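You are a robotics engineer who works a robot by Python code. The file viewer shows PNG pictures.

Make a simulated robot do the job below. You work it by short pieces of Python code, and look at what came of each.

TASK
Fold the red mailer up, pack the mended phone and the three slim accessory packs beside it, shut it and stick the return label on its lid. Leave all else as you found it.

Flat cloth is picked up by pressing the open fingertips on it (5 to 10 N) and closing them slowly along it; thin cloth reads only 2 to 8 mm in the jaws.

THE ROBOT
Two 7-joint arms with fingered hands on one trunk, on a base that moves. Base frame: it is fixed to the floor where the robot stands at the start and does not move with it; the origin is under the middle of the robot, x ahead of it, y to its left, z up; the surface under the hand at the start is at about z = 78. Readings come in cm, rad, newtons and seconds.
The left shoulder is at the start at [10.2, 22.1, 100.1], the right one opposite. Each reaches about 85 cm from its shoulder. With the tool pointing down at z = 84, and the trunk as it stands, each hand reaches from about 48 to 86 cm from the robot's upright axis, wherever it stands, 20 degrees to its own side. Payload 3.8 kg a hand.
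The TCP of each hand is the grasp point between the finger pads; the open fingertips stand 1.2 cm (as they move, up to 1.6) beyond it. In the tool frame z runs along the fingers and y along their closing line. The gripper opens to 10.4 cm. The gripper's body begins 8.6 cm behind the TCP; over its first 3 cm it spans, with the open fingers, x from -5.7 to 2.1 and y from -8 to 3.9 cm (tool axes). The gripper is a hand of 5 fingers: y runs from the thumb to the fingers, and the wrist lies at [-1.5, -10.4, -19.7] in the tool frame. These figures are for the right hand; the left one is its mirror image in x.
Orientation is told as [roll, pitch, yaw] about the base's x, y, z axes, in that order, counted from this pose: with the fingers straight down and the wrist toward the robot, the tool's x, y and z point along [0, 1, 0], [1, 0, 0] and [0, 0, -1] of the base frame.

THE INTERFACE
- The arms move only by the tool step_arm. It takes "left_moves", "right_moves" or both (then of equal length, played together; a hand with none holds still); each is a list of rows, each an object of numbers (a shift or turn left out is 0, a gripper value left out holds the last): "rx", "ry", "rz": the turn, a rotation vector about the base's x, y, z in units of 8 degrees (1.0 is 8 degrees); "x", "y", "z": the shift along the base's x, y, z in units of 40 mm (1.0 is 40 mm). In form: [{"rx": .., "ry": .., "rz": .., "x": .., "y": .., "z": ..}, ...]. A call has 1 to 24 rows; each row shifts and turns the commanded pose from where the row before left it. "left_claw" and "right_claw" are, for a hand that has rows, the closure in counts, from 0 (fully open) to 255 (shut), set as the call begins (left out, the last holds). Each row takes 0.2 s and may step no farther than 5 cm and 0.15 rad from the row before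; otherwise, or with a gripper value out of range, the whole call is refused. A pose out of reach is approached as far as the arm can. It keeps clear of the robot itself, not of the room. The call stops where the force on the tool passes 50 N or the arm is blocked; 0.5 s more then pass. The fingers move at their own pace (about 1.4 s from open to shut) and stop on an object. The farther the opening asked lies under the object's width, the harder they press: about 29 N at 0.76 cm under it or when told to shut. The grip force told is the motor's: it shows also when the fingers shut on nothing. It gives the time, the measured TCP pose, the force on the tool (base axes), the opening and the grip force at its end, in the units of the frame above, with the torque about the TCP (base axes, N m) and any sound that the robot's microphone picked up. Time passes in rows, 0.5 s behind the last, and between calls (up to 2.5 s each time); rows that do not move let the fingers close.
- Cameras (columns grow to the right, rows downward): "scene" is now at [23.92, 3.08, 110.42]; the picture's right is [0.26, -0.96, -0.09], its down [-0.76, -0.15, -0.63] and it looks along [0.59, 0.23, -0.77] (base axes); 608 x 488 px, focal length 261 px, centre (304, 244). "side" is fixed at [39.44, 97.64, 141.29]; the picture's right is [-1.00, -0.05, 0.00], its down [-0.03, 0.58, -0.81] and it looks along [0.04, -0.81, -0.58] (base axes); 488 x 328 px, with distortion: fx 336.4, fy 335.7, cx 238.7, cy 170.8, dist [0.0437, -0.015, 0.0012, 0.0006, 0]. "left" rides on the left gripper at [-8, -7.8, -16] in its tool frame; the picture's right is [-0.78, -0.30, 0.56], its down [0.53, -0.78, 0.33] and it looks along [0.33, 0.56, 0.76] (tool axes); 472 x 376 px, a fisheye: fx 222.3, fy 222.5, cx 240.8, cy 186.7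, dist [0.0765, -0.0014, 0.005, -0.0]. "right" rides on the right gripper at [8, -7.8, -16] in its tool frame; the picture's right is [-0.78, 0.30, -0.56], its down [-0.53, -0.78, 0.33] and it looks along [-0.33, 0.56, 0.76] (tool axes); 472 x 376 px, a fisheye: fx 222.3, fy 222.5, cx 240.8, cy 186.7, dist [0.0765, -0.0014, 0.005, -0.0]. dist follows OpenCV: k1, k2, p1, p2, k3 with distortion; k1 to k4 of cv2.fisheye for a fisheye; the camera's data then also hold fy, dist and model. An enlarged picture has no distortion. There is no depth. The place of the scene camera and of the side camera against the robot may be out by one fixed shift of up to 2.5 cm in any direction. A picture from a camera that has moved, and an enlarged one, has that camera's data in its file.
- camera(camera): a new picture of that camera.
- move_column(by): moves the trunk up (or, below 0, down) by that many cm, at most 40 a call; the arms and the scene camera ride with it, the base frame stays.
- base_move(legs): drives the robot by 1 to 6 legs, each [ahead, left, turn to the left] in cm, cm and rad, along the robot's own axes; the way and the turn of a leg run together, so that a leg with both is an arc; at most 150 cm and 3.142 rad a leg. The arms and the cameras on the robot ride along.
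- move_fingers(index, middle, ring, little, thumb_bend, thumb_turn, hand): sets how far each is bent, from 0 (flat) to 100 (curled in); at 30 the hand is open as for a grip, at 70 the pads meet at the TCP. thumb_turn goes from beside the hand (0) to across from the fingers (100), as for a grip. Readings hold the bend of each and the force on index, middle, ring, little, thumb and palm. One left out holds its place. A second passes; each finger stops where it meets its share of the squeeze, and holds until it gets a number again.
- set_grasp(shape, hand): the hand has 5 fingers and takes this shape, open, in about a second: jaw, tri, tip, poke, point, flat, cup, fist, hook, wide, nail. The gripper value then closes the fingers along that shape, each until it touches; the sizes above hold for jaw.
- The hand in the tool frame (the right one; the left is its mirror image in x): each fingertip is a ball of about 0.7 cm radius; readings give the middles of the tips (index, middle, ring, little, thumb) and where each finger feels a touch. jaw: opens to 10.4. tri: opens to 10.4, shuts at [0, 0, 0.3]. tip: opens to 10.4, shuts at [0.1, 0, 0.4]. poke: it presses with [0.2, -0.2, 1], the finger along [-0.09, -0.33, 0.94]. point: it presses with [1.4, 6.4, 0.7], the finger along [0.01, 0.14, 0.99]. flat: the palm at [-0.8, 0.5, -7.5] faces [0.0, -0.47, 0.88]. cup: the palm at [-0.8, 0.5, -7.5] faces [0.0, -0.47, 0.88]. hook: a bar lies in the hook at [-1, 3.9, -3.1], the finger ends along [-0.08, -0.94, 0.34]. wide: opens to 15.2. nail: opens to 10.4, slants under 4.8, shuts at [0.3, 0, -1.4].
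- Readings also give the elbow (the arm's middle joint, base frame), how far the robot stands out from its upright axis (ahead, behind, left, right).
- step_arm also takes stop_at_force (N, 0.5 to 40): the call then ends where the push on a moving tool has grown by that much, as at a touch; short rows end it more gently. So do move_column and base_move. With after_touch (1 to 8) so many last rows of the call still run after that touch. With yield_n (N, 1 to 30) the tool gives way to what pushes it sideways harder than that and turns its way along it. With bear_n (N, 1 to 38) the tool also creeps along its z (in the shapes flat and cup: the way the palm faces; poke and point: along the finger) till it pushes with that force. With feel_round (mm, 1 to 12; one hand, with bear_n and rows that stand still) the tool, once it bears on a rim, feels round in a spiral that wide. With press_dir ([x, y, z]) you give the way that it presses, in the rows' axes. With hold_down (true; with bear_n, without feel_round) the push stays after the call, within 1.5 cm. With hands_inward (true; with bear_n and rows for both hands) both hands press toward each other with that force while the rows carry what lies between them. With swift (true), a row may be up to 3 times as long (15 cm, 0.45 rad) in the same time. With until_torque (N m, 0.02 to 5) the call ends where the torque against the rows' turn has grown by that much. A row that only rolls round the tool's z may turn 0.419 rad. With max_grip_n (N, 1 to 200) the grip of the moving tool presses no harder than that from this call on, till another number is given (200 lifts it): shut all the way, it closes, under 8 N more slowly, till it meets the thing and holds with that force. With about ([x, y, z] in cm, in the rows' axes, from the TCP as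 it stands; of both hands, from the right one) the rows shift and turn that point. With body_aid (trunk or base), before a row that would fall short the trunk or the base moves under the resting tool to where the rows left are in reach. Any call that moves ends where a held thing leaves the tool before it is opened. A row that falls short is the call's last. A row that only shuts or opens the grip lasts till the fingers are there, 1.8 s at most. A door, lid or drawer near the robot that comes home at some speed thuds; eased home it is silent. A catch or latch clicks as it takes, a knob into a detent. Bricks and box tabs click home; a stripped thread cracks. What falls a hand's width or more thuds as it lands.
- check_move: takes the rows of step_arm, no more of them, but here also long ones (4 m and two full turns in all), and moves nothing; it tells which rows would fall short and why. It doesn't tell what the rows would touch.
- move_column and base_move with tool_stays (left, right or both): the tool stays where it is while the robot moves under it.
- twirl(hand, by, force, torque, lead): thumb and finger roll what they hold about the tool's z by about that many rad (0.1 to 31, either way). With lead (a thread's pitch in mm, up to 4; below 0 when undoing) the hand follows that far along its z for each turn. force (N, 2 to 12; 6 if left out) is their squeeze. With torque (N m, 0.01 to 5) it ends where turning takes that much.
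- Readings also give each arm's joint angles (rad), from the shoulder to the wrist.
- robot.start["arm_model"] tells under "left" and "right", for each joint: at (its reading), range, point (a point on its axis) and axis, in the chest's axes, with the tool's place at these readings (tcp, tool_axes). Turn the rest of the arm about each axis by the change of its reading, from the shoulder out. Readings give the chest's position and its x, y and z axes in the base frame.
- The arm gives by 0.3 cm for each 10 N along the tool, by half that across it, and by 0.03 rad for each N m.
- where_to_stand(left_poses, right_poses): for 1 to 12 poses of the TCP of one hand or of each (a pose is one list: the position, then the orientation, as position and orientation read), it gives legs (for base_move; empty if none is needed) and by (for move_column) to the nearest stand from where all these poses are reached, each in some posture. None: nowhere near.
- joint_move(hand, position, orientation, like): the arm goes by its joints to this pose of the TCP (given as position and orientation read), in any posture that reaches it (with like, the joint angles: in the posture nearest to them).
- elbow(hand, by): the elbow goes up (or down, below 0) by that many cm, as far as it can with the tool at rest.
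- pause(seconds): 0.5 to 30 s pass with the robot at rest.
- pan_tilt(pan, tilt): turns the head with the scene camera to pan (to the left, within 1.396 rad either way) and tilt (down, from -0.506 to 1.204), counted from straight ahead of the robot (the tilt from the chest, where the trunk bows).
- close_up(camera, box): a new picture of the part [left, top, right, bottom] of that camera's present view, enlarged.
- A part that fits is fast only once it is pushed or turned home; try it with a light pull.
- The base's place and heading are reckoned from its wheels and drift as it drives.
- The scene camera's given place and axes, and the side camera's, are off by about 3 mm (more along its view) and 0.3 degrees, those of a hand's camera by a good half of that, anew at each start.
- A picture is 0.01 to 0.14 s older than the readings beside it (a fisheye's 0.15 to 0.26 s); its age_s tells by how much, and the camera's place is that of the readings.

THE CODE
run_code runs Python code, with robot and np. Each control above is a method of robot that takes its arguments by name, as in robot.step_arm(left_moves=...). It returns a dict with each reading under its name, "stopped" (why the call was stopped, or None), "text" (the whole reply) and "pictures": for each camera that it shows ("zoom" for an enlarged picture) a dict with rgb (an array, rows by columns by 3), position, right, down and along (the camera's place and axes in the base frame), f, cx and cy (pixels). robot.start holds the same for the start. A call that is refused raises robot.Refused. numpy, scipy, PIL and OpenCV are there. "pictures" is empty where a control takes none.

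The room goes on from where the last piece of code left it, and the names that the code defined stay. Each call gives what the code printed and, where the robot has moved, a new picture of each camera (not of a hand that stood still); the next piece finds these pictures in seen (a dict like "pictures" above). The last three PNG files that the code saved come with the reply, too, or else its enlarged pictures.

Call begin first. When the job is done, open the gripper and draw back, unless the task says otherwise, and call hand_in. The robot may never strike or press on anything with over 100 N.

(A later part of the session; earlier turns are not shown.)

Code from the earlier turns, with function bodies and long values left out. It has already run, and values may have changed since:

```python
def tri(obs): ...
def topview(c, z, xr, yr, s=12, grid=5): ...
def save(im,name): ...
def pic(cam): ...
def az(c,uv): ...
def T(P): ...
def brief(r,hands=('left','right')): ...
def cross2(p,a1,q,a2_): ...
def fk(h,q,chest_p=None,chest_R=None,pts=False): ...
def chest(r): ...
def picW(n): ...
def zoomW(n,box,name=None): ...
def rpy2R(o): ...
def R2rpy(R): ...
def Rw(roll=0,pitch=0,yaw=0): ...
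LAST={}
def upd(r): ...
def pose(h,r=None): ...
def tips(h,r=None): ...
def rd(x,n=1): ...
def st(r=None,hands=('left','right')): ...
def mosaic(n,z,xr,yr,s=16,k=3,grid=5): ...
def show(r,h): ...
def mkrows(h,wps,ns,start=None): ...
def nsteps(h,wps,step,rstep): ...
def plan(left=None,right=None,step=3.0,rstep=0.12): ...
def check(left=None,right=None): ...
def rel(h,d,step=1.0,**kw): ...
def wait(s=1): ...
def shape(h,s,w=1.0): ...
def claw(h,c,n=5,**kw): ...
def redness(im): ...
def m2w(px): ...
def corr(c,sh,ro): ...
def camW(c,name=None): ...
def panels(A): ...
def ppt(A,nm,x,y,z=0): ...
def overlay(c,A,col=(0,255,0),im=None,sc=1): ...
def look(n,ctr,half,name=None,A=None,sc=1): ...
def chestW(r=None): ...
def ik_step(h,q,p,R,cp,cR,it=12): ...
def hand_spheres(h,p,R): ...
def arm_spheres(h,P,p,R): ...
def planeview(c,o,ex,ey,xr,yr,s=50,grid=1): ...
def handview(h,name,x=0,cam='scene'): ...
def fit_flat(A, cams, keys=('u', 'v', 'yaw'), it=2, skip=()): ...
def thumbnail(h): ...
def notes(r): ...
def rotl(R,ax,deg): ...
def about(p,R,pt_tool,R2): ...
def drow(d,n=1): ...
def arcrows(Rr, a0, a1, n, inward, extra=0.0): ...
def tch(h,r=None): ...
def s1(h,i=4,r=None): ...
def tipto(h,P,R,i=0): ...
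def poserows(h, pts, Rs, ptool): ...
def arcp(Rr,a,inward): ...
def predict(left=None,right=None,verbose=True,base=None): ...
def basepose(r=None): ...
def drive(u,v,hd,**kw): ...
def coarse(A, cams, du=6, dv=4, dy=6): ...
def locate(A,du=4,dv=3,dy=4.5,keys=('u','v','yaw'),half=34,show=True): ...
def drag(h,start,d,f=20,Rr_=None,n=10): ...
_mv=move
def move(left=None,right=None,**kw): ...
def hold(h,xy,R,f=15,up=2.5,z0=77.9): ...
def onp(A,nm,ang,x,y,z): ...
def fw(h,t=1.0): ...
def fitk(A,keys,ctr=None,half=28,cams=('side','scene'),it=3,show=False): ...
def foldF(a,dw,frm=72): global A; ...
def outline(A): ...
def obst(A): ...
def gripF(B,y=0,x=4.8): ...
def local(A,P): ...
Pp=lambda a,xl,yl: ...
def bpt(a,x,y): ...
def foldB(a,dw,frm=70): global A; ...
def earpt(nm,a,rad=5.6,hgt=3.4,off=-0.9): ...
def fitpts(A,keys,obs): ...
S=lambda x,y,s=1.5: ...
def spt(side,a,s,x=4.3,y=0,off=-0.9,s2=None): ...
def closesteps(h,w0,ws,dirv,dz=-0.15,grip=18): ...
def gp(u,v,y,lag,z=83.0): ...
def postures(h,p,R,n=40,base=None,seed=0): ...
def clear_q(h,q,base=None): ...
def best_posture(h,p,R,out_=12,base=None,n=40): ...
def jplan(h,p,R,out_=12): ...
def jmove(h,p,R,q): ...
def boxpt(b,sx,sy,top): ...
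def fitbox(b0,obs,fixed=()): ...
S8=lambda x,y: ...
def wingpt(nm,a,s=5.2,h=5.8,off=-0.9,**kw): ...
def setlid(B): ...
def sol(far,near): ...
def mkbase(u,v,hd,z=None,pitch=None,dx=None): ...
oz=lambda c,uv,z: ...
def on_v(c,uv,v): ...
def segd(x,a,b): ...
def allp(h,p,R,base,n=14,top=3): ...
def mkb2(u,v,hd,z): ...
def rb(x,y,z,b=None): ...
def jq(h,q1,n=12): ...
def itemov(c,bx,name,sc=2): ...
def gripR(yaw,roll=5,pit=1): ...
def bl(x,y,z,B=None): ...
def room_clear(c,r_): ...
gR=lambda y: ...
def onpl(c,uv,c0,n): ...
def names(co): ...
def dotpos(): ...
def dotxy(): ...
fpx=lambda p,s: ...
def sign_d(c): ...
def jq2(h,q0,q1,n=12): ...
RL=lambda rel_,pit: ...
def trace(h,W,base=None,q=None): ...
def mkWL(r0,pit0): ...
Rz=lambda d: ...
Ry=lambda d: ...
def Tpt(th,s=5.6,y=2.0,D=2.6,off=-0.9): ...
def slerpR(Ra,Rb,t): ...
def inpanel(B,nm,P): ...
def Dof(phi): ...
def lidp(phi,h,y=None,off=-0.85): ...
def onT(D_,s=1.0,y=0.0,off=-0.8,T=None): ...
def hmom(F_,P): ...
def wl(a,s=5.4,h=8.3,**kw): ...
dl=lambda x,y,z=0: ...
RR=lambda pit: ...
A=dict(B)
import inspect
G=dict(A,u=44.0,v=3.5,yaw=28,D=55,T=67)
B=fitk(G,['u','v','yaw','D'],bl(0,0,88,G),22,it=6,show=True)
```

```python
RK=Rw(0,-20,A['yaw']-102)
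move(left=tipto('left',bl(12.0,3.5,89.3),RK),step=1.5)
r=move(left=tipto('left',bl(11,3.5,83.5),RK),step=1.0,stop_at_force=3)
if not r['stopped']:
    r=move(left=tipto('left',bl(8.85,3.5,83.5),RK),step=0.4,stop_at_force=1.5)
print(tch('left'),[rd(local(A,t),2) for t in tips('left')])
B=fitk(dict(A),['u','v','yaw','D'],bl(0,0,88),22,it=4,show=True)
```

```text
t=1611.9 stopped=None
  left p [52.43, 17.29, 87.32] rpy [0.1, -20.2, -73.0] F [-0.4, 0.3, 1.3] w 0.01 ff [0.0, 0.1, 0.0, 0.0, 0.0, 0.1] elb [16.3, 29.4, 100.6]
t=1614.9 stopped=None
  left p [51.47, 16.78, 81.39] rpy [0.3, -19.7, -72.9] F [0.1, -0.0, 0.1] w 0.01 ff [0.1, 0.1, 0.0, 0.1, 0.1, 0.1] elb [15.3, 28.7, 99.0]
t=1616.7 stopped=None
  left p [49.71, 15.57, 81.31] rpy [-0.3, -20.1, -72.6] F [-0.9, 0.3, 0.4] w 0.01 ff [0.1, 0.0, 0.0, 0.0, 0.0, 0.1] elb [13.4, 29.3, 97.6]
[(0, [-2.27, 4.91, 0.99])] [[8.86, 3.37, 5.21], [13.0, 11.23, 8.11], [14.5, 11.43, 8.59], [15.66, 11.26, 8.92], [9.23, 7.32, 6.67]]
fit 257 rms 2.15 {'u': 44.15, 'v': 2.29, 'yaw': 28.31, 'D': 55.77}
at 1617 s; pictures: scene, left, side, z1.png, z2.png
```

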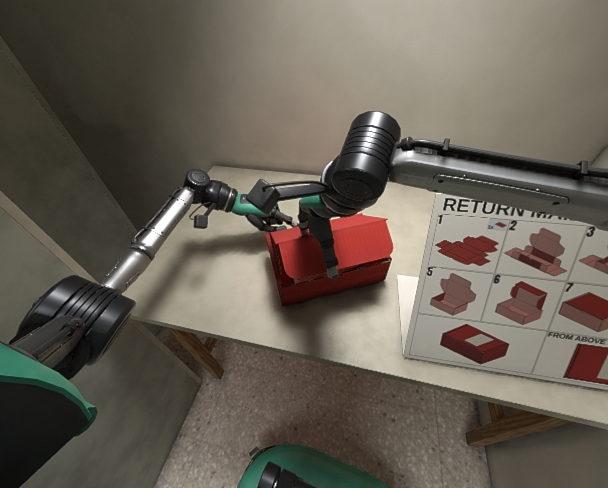

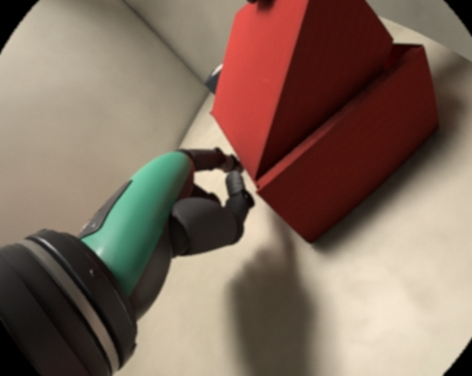

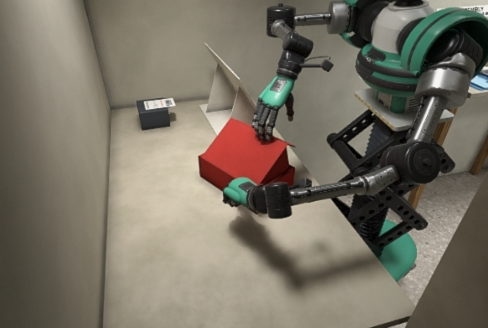

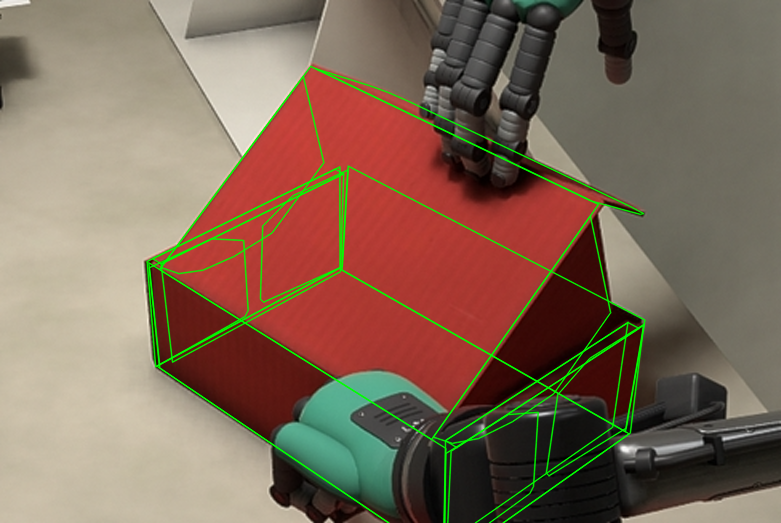

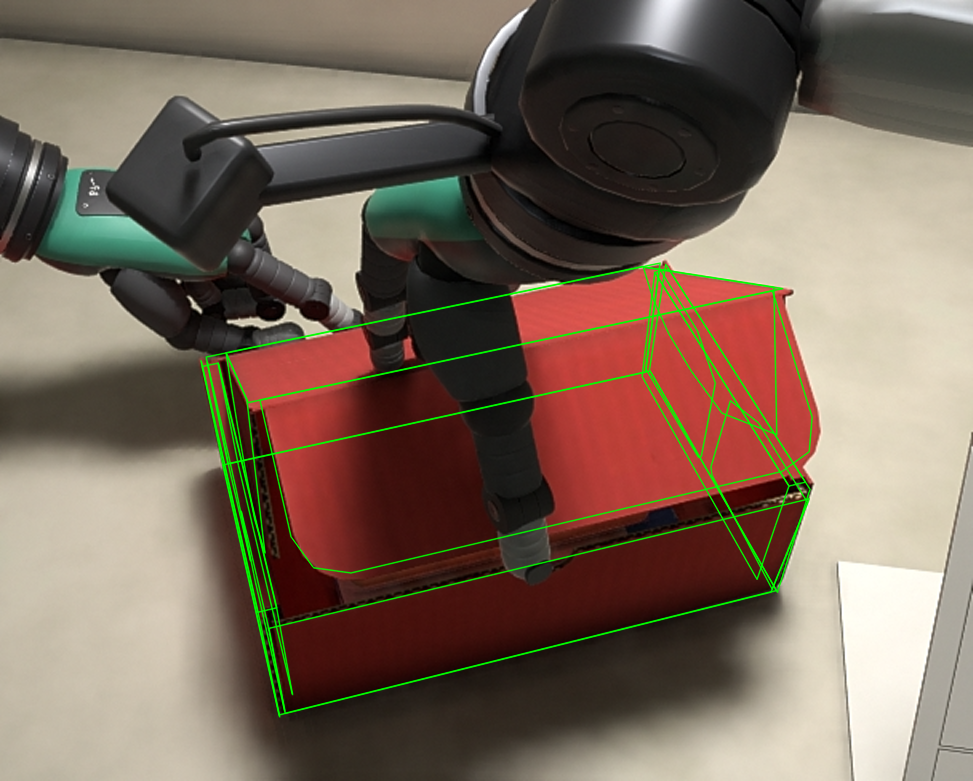

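```python
A.update(u=44.12,v=2.28,yaw=28.8,D=56)
YC=3.4
def Rr(pit): return Rw(0,pit,A['yaw'])
def fposeT(phi,h,pit,ft,off=-0.8):
    R=Rr(pit); P=ppt(dict(A,D=Dof(phi)),'D',h,YC,off)
    return (P-R@np.array([0,ft[1],ft[2]]),R)
ft=np.array(LAST['right_fingertips'][1]); print(LAST['right_fingertips'])
W1=fposeT(36,12.0,12,ft); W2=fposeT(36,12.0,12,[0,3.5,0.4])
predict(right=[W1,W2])
r=move(right=W1,step=0.6)
print(tch('right'),[rd(inpanel(A,'D',t),2) for t in tips('right')])
r=move(right=W2,step=0.7,right_claw=120)
wait(1); st()
print(tch('right'),LAST['right_fingertips'],[rd(inpanel(A,'D',t),2) for t in tips('right')])
B=fitk(dict(A),['u','v','yaw','D','T'],bl(0,0,88),22,it=4,show=True)
```

```text
[[0.65, 5.86, 0.28], [-1.13, 5.91, 0.41], [-2.65, 5.86, -0.05], [-4.25, 5.68, -1.96], [0.07, -5.86, 0.09]]
 pred right err 0.000 q [1.66, 0.06, -1.53, 1.44, 1.22, -1.29, 0.81] elb [21.3, -31.7, 115.3] {}
 pred arm-arm 15.1
t=1620.3 stopped=None
  right p [36.34, 1.91, 95.31] rpy [0.2, 12.0, 28.8] F [0.8, 0.2, 1.1] w 9.39 ff [0.1, 0.3, 0.0, 0.0, 0.0, 0.1] elb [21.3, -33.5, 115.4]
[(1, [-1.26, 5.54, 1.03])] [[12.16, 4.08, -1.05], [11.99, 2.23, -0.79], [12.2, 0.77, -1.24], [13.12, -0.83, -2.92], [22.9, 3.5, 3.54]]
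t=1621.8 stopped=None
  right p [38.33, 3.14, 94.88] rpy [-0.2, 12.0, 28.7] F [0.2, 0.2, 1.0] w 5.08 ff [0.1, 0.3, 0.0, 0.0, 0.1, 0.1] elb [21.5, -31.6, 115.1]
t=1622.8 stopped=None
  left p [49.71, 15.55, 81.32] rpy [-0.4, -20.1, -72.7] F [0.2, -1.5, 0.4] w 0.01 ff [0.0, 0.0, 0.0, 0.0, 0.0, 0.1] elb [13.4, 29.3, 97.6]
  right p [38.34, 3.12, 94.88] rpy [-0.2, 11.9, 28.7] F [0.1, 0.6, 0.7] w 5.46 ff [0.1, 0.4, 0.1, 0.0, 0.0, 0.0] elb [21.3, -31.8, 115.3]
[(1, [-0.88, 3.42, 1.25])] [[0.62, 3.4, 0.41], [-1.12, 3.47, 0.4], [-2.67, 3.45, -0.01], [-4.29, 3.66, -1.21], [0.04, -3.47, 0.32]] [[12.12, 4.13, -0.86], [12.07, 2.39, -0.9], [12.26, 0.84, -1.27], [12.55, -0.78, -2.46], [18.46, 3.56, 1.8]]
fit 280 rms 1.96 {'u': 44.14, 'v': 2.26, 'yaw': 28.42, 'D': 54.41, 'T': 66.07}
at 1623 s; pictures: scene, right, side, z1.png, z2.png
```

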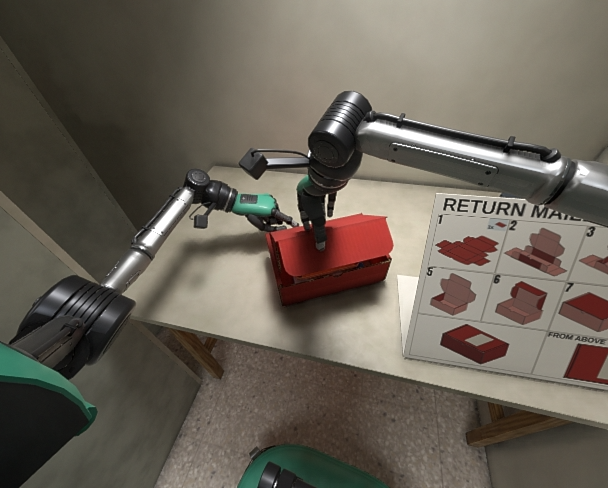

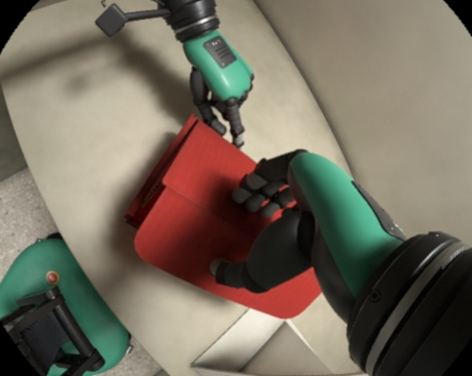

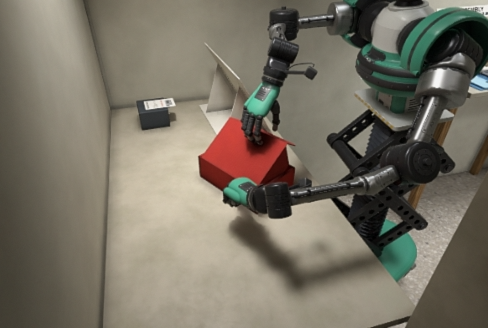

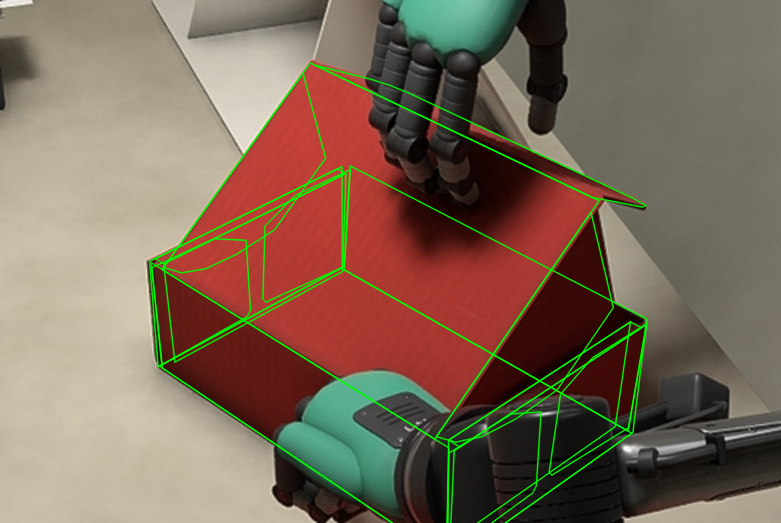

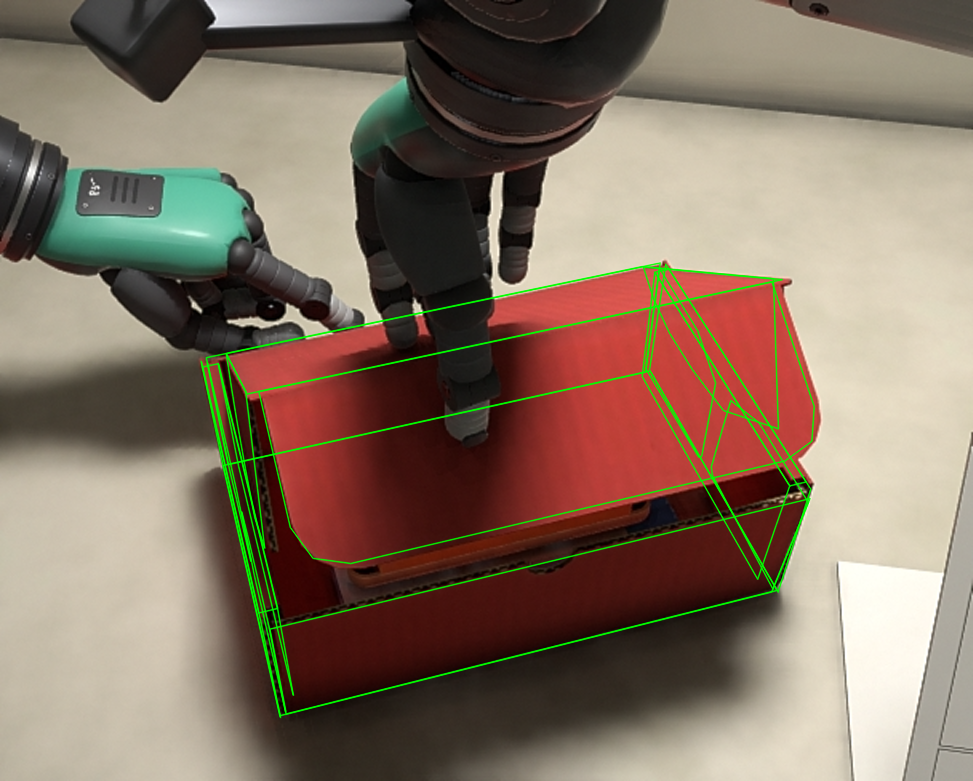

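```python
from scipy.optimize import brentq
FT=np.array([0,3.44,0.41]); TT=np.array([0,-3.47,0.32])
def clampP(phi,th,s=3.8,offf=-0.87,offt=-0.87):
    Bq=dict(A,D=Dof(phi),T=th)
    Pt=ppt(Bq,'T',s,YC,offt); L=np.linalg.norm(FT-TT)
    h=brentq(lambda h: np.linalg.norm(ppt(Bq,'D',h,YC,offf)-Pt)-L,5,15)
    Pf=ppt(Bq,'D',h,YC,offf)
    d=Pf-Pt; e=np.array([np.cos(np.radians(A['yaw'])),np.sin(np.radians(A['yaw'])),0])
    pit=brentq(lambda p: (Rr(p)@(FT-TT))[2]-d[2],-60,60)
    R=Rr(pit); tip=local(A,ppt(Bq,'T',7.1,0,0))
    print('phi',phi,'th',th,'h %.2f pit %.1f'%(h,pit),'Ttip',rd(tip,2),'thumb',rd(local(A,Pt),2))
    return (Pt-R@TT,R)
Ws=[clampP(35,64),clampP(34,76),clampP(33,88)]
W2=[clampP(31,96),clampP(29,103),clampP(26,103),clampP(23,102),clampP(20,99)]
predict(right=Ws+W2)
r=move(right=Ws,step=0.5,rstep=0.05)
st(); print(tch('right'),tch('left'),LAST['right_fingertips'])
B=fitk(dict(A,D=Dof(33),T=88),['u','v','yaw','D','T'],bl(0,0,88),22,it=4,show=True)
z=look('left',bl(-6,5,88),14,'z3.png',B,1.6)
```

```text
phi 35 th 64 h 11.80 pit -0.1 Ttip [-10.57, 0.0, 12.99] thumb [-8.11, 3.4, 15.35]
phi 34 th 76 h 11.44 pit -5.7 Ttip [-9.79, 0.0, 11.46] thumb [-7.92, 3.4, 14.32]
phi 33 th 88 h 10.93 pit -9.9 Ttip [-8.73, 0.0, 10.18] thumb [-7.55, 3.4, 13.38]
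phi 31 th 96 h 10.49 pit -13.1 Ttip [-7.94, 0.0, 9.11] thumb [-7.33, 3.4, 12.47]
phi 29 th 103 h 10.04 pit -15.4 Ttip [-7.16, 0.0, 8.27] thumb [-7.08, 3.4, 11.68]
phi 26 th 103 h 10.04 pit -18.4 Ttip [-7.16, 0.0, 7.48] thumb [-7.26, 3.4, 10.89]
phi 23 th 102 h 10.11 pit -21.4 Ttip [-7.24, 0.0, 6.71] thumb [-7.47, 3.4, 10.11]
phi 20 th 99 h 10.30 pit -24.3 Ttip [-7.53, 0.0, 5.98] thumb [-7.76, 3.4, 9.38]
 pred right err 0.000 q [1.42, 0.32, -1.71, 1.89, 0.19, -1.01, 1.4] elb [18.7, -39.0, 108.2] {'sign': 9.7}
 pred arm-arm 15.5
t=1625.0 stopped=None
  right p [38.78, 3.24, 92.57] rpy [0.1, -9.7, 29.1] F [-2.1, -0.6, 0.8] w 5.63 ff [0.0, 0.0, 0.1, 0.1, 3.0, 0.0] elb [20.2, -36.8, 112.4]
t=1625.0 stopped=None
  left p [49.67, 15.52, 81.35] rpy [-0.3, -20.1, -72.6] F [0.5, 0.2, -0.5] w 0.01 ff [0.1, 0.0, 0.0, 0.0, 0.0, 0.1] elb [13.6, 29.2, 97.5]
  right p [38.78, 3.24, 92.57] rpy [0.1, -9.7, 29.1] F [-2.1, -0.6, 0.8] w 5.63 ff [0.0, 0.0, 0.1, 0.1, 3.0, 0.0] elb [20.2, -36.8, 112.4]
[(4, [0.0, -3.28, 0.85])] [(0, [-2.27, 4.91, 0.99])] [[0.62, 3.4, 0.41], [-1.12, 3.52, 0.4], [-2.67, 3.45, -0.01], [-4.29, 3.66, -1.21], [0.03, -3.69, 0.39]]
fit 215 rms 2.05 {'u': 44.21, 'v': 2.31, 'yaw': 27.87, 'D': 57.69, 'T': 78.96}
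at 1625 s; pictures: scene, right, side, z1.png, z2.png, z3.png
```

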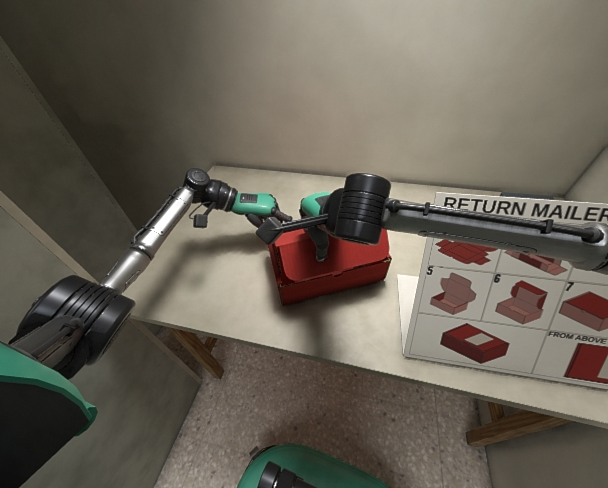

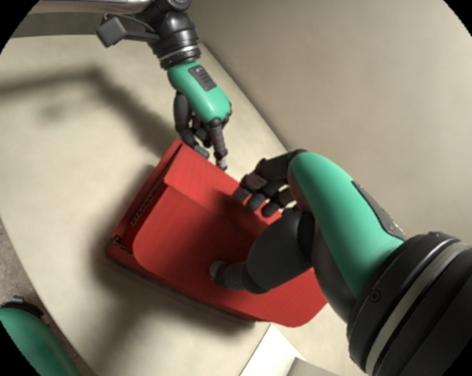

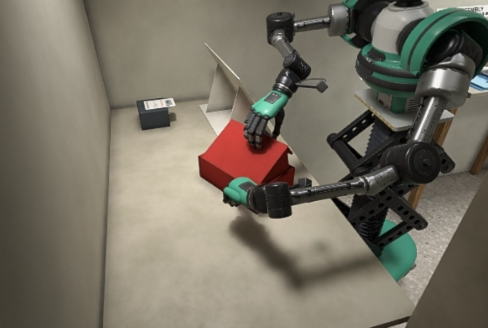

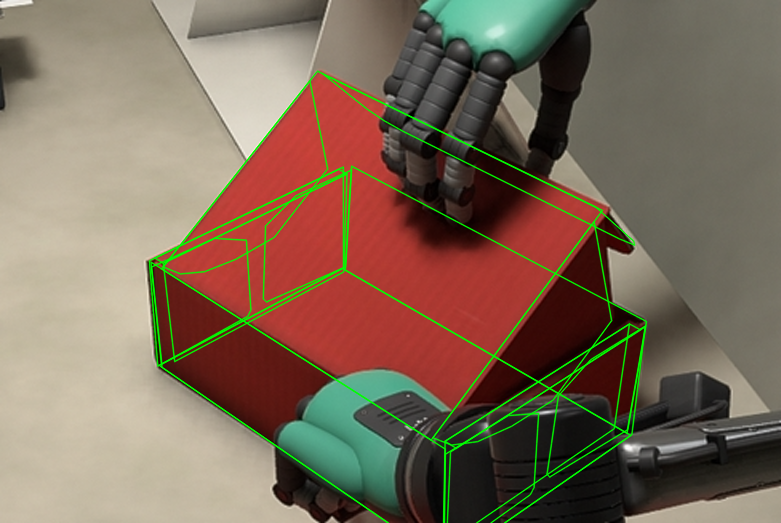

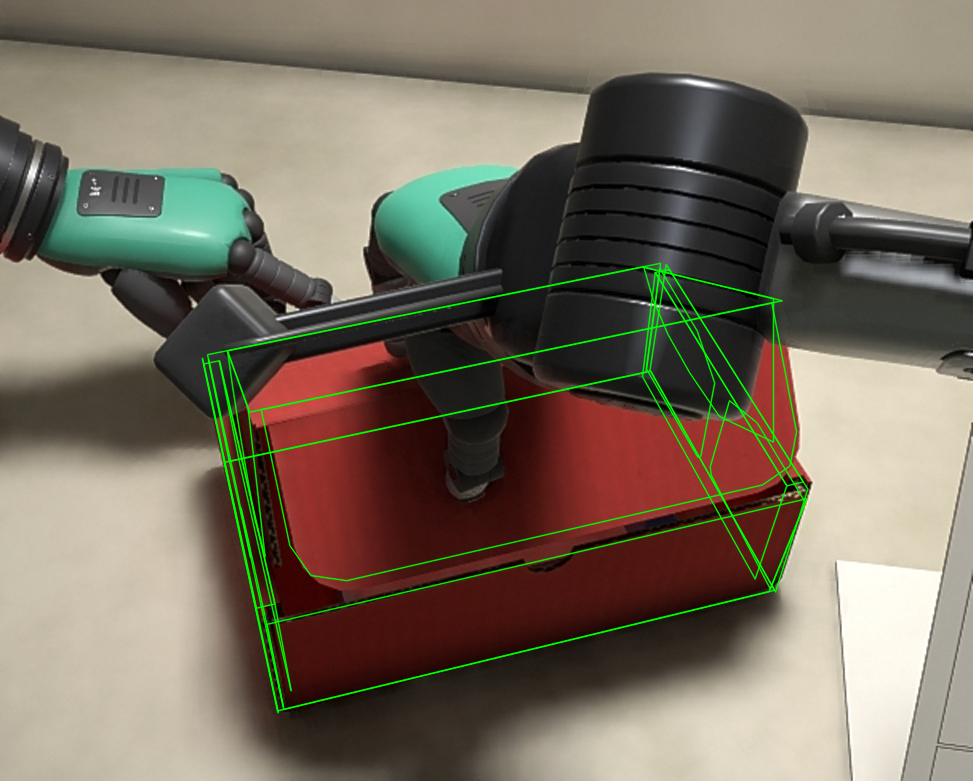

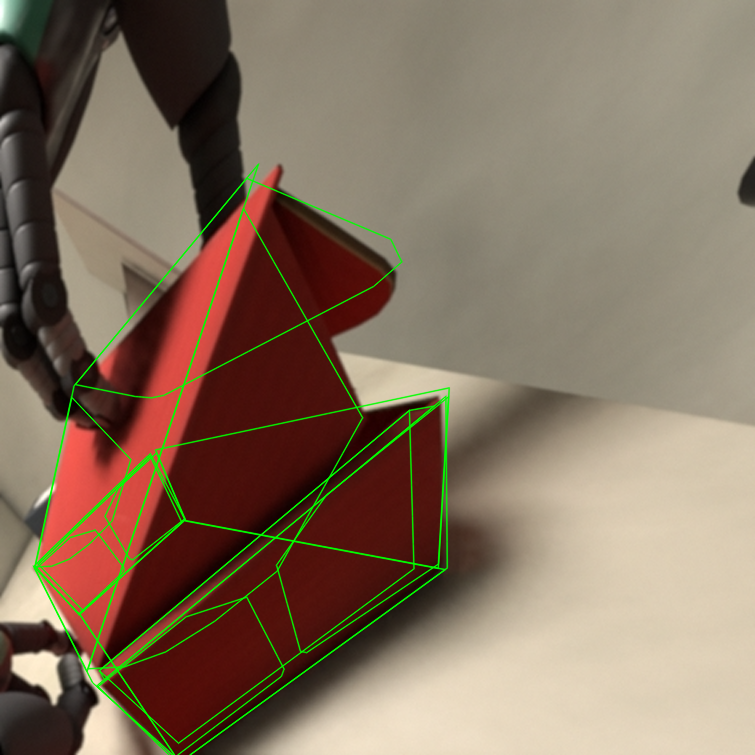

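```python
G=dict(A,D=60,T=84)
B=fitk(G,['u','v','yaw','D','T','B'],bl(-2,2,88),18,cams=('left','scene','side'),it=6,show=True)
print([rd(inpanel(B,'D',t),2) for t in tips('right')[:2]],rd(inpanel(B,'T',tips('right')[4]),2), rd(local(B,ppt(B,'T',7.1,0,0)),2), rd(local(B,tips('left')[0]),2))
```

```text
fit 396 rms 2.02 {'u': 44.39, 'v': 2.21, 'yaw': 28.64, 'D': 56.23, 'T': 84.85, 'B': 91.53}
[[10.82, 4.24, -1.08], [10.73, 2.5, -1.18]] [3.72, 3.6, -0.73] [-9.48, 0.0, 10.18] [8.52, 3.63, 5.25]
at 1625 s; pictures: z1.png, z2.png, z3.png
```

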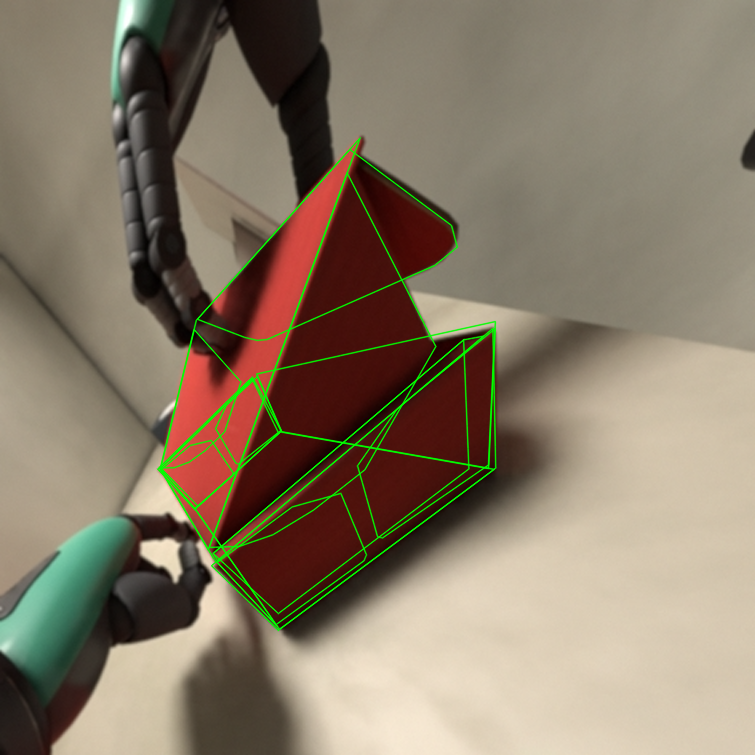

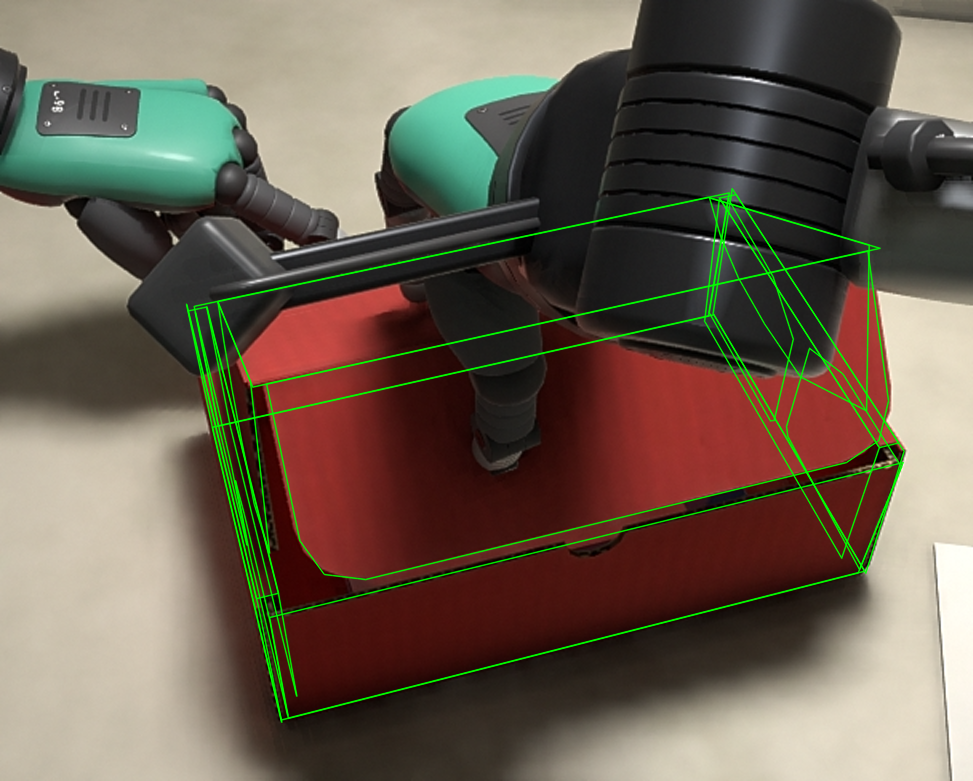

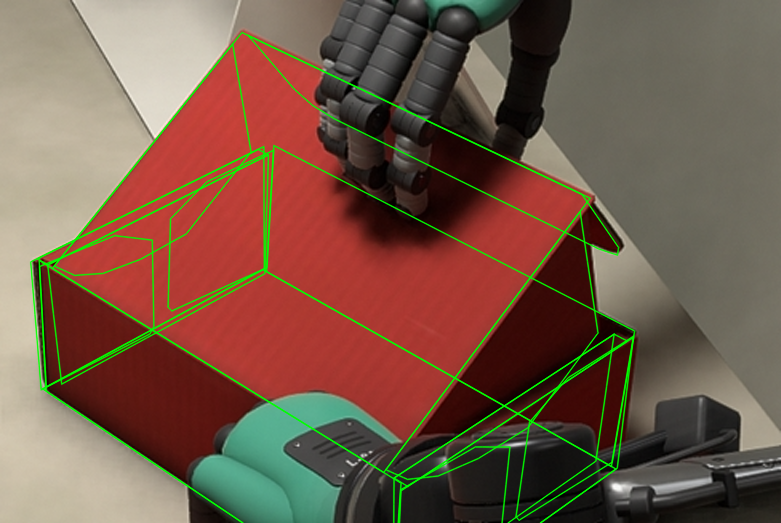

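```python
A.update(B)
TT=np.array([0,-3.78,0.39])
W2=[clampP(32,94,3.6,offt=-0.75),clampP(30,101,3.6,offt=-0.75),clampP(27,103,3.6,offt=-0.75),clampP(24,102,3.6,offt=-0.75),clampP(20.5,99,3.6,offt=-0.75)]
predict(right=W2)
r=move(right=W2,step=0.5,rstep=0.05,stop_at_force=9)
st(); print(tch('right'),tch('left'),LAST['right_fingertips'])
G=dict(A,D=Dof(20.5),T=99)
B=fitk(G,['u','v','yaw','D','T','B'],bl(-2,2,88),18,cams=('left','scene','side'),it=4,show=True)
```

```text
phi 32 th 94 h 9.91 pit -6.9 Ttip [-8.53, 0.0, 9.5] thumb [-7.55, 3.4, 12.95]
phi 30 th 101 h 9.49 pit -9.2 Ttip [-7.78, 0.0, 8.61] thumb [-7.35, 3.4, 12.16]
phi 27 th 103 h 9.36 pit -12.2 Ttip [-7.57, 0.0, 7.74] thumb [-7.45, 3.4, 11.32]
phi 24 th 102 h 9.43 pit -15.2 Ttip [-7.66, -0.0, 6.97] thumb [-7.67, 3.4, 10.55]
phi 20.5 th 99 h 9.62 pit -18.7 Ttip [-7.95, -0.0, 6.11] thumb [-7.99, 3.4, 9.69]
 pred right err 0.000 q [1.48, 0.28, -1.7, 1.84, 0.38, -1.02, 1.32] elb [19.4, -38.1, 109.6] {'sign': 9.9}
 pred arm-arm 14.7
t=1627.7 stopped=stopped in row 10 (right hand): the force on the tool changed by as much as was asked; the commanded pose now lies on the row's line, as far along as the tool got
  right p [39.09, 3.05, 90.44] rpy [0.2, -17.3, 28.7] F [-2.9, -0.7, 3.9] w 5.63 ff [1.7, 2.5, 0.0, 0.0, 3.1, 0.0] elb [19.6, -38.0, 110.4]
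t=1627.7 stopped=stopped in row 10 (right hand): the force on the tool changed by as much as was asked; the commanded pose now lies on the row's line, as far along as the tool got
  left p [49.78, 15.76, 81.41] rpy [-0.5, -20.1, -71.9] F [2.6, 2.3, -0.9] w 0.01 ff [3.3, 0.0, 0.0, 0.1, 0.0, 0.0] elb [13.1, 29.3, 97.6]
  right p [39.09, 3.05, 90.44] rpy [0.2, -17.3, 28.7] F [-2.9, -0.7, 3.9] w 5.63 ff [1.7, 2.5, 0.0, 0.0, 3.1, 0.0] elb [19.6, -38.0, 110.4]
[(0, [0.59, 3.07, 0.85]), (1, [-1.3, 3.35, 1.12]), (4, [0.0, -3.1, 0.69])] [(0, [-1.94, 6.65, 0.4])] [[0.69, 3.52, 0.44], [-1.12, 3.52, 0.4], [-2.67, 3.45, -0.01], [-4.29, 3.66, -1.21], [0.03, -3.55, 0.34]]
fit 376 rms 1.99 {'u': 44.76, 'v': 2.27, 'yaw': 29.07, 'D': 64.11, 'T': 100.58, 'B': 90.59}
at 1628 s; pictures: scene, right, side, z1.png, z2.png, z3.png
```

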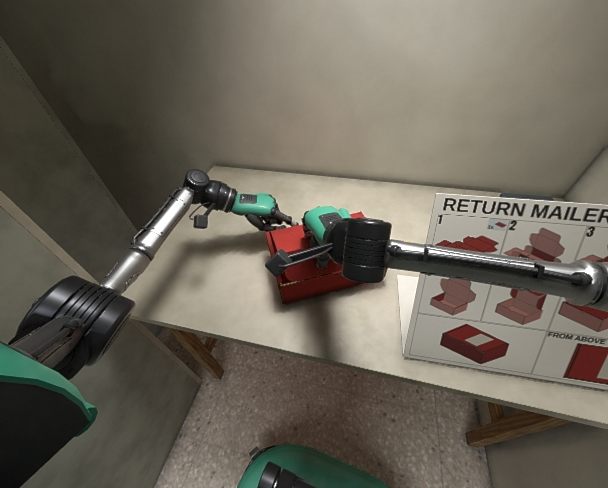

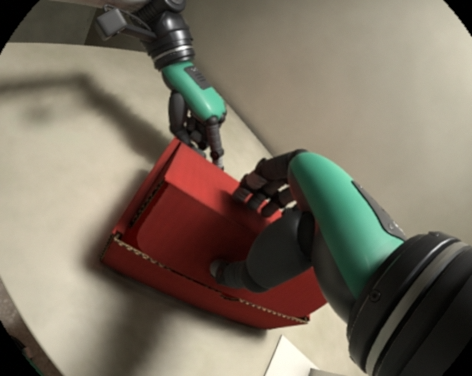

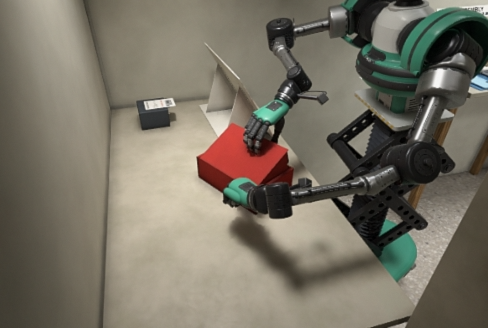

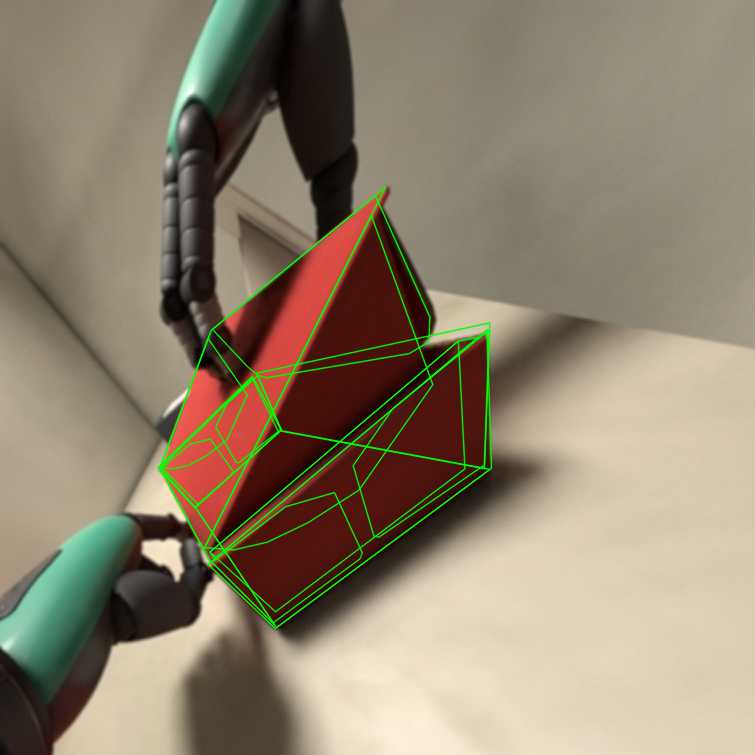

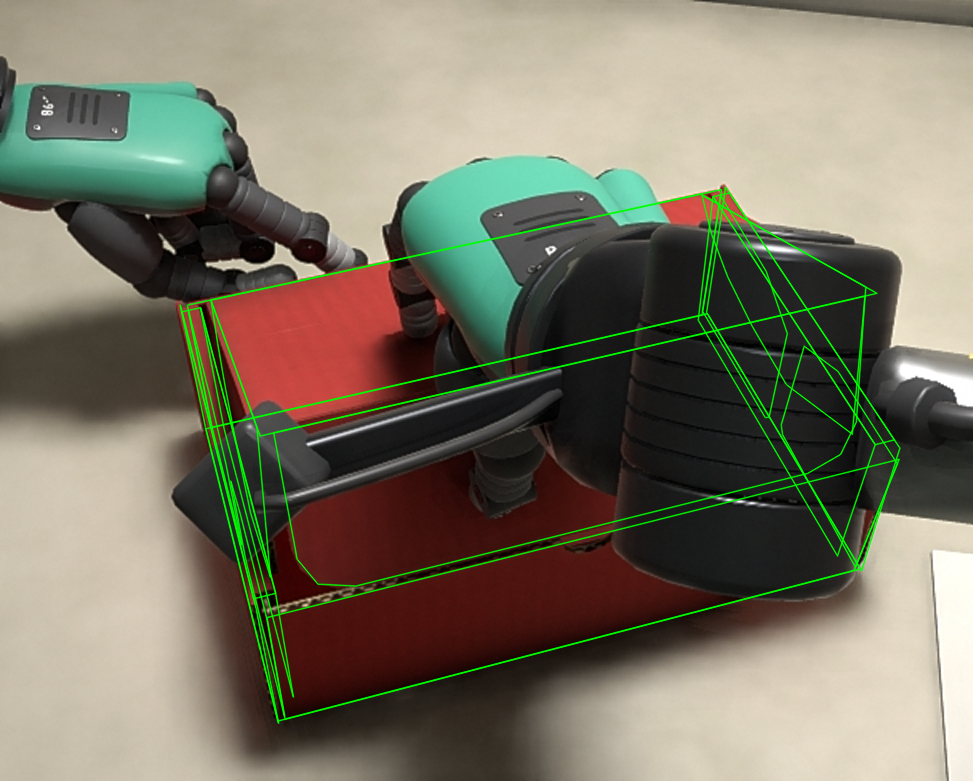

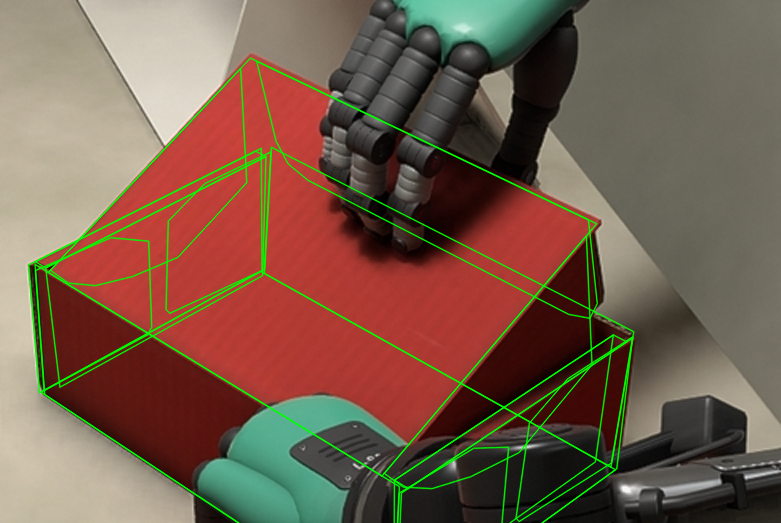

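```python
z=look('right',bl(-8.3,5,86,B),7,'z1.png',None,1.6)
z=look('left',bl(-8,10,86,B),4.5,'z2.png',None,1.6)
z=look('side',bl(-8,9,86,B),6,'z3.png',None,1.6)
print(rd(local(B,ppt(B,'T',7.1,0,0)),2),rd(local(B,ppt(B,'F',7.73,0,0)),2))
print([rd(inpanel(B,'D',t),2) for t in tips('right')[:2]],rd(inpanel(B,'T',tips('right')[4]),2), rd(local(B,tips('left')[0]),2))
```

```text
[-7.72, -0.0, 7.36] [-8.34, 0.0, 7.71]
[[10.07, 4.1, -0.79], [10.11, 2.29, -0.81]] [3.8, 3.49, -1.01] [8.47, 3.82, 5.31]
at 1628 s; pictures: z1.png, z2.png, z3.png
```

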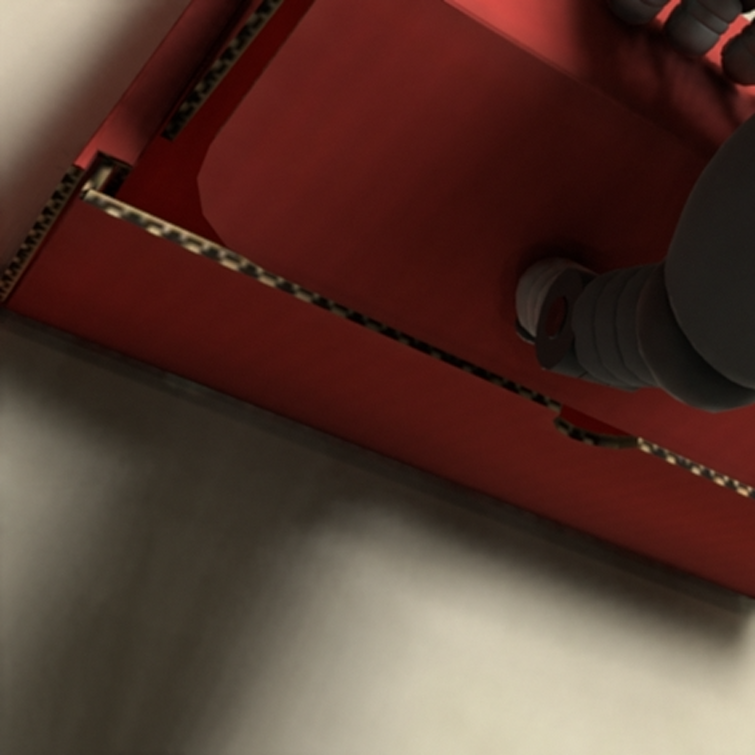

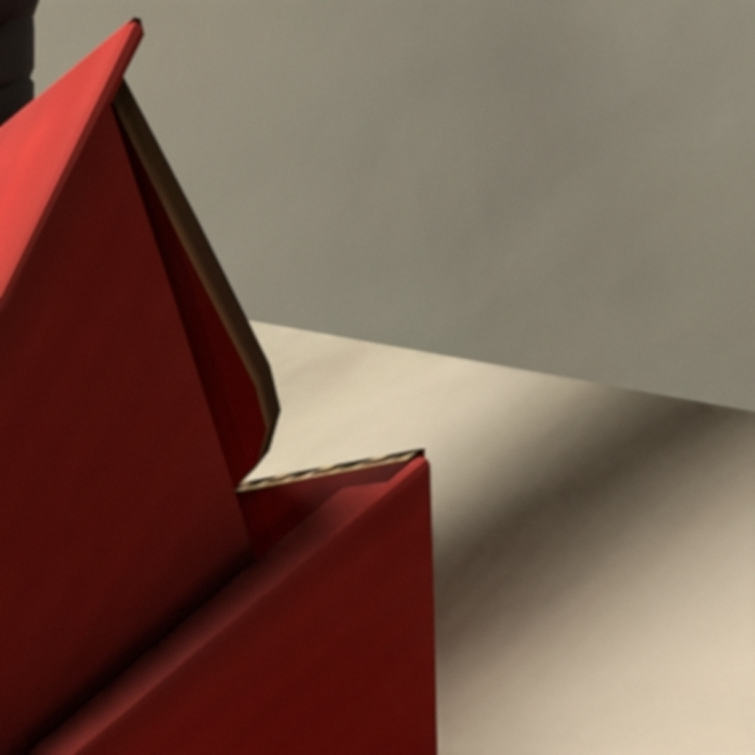

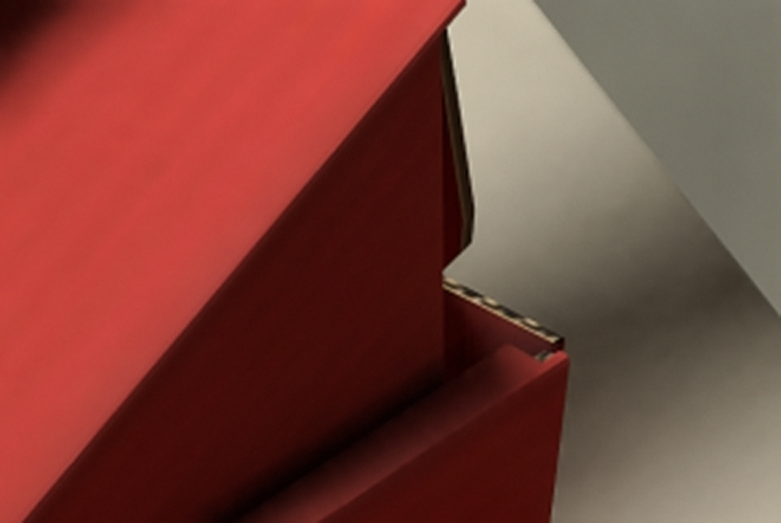

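```python
A.update(B); A['u']=44.8
TT=np.array([0,-3.75,0.39])
W2=[clampP(27.5,102,3.6,offt=-0.8),clampP(28,110,3.6,offt=-0.75),clampP(25,110,3.6,offt=-0.75),clampP(21,106,3.6,offt=-0.75)]
predict(right=W2)
r=move(right=W2[:2],step=0.5,rstep=0.06)
r=move(right=W2[2:],step=0.5,rstep=0.06,stop_at_force=7)
st(); print(tch('right'),tch('left'),LAST['right_fingertips'])
z=look('right',bl(-8.3,5,86),7,'z1.png',None,1.6)
z=look('left',bl(-8,10,86),4.5,'z2.png',None,1.6)
```

```text
phi 27.5 th 102 h 9.52 pit -12.0 Ttip [-7.56, 0.0, 7.91] thumb [-7.39, 3.4, 11.49]
phi 28 th 110 h 8.92 pit -11.0 Ttip [-6.59, 0.0, 7.83] thumb [-6.84, 3.4, 11.4]
phi 25 th 110 h 8.92 pit -14.0 Ttip [-6.57, 0.0, 7.09] thumb [-7.01, 3.4, 10.64]
phi 21 th 106 h 9.20 pit -18.3 Ttip [-6.98, 0.0, 6.12] thumb [-7.42, 3.4, 9.67]
 pred right err 0.001 q [1.48, 0.27, -1.7, 1.8, 0.41, -0.98, 1.29] elb [19.4, -37.7, 109.8] {'sign': 9.9}
 pred arm-arm 14.2
t=1629.0 stopped=None
  right p [40.58, 3.76, 90.67] rpy [-0.3, -10.8, 29.0] F [-5.1, -2.3, 2.9] w 5.58 ff [1.1, 2.6, 0.0, 0.0, 4.9, 0.1] elb [20.4, -35.9, 111.9]
t=1630.3 stopped=None
  right p [39.7, 3.24, 89.25] rpy [0.1, -18.3, 28.9] F [-0.2, -0.7, 2.9] w 5.54 ff [1.1, 1.8, 0.9, 0.0, 3.0, 0.0] elb [19.2, -37.6, 109.5]
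t=1630.3 stopped=None
  left p [49.83, 15.75, 81.41] rpy [-0.5, -20.2, -72.0] F [0.9, 0.8, -0.2] w 0.01 ff [2.1, 0.0, 0.0, 0.0, 0.0, 0.0] elb [13.4, 29.3, 97.7]
  right p [39.7, 3.24, 89.25] rpy [0.1, -18.3, 28.9] F [-0.2, -0.7, 2.9] w 5.54 ff [1.1, 1.8, 0.9, 0.0, 3.0, 0.0] elb [19.2, -37.6, 109.5]
[(0, [0.55, 2.94, 0.79]), (1, [-1.22, 3.29, 1.14]), (2, [-3.04, 2.75, 0.74]), (4, [0.13, -3.31, 0.54])] [(0, [-2.02, 6.56, 0.27])] [[0.58, 3.19, 0.42], [-1.09, 3.41, 0.42], [-2.76, 2.8, -0.03], [-4.37, 3.01, -1.2], [0.13, -3.81, 0.35]]
at 1630 s; pictures: scene, right, side, z1.png, z2.png
```

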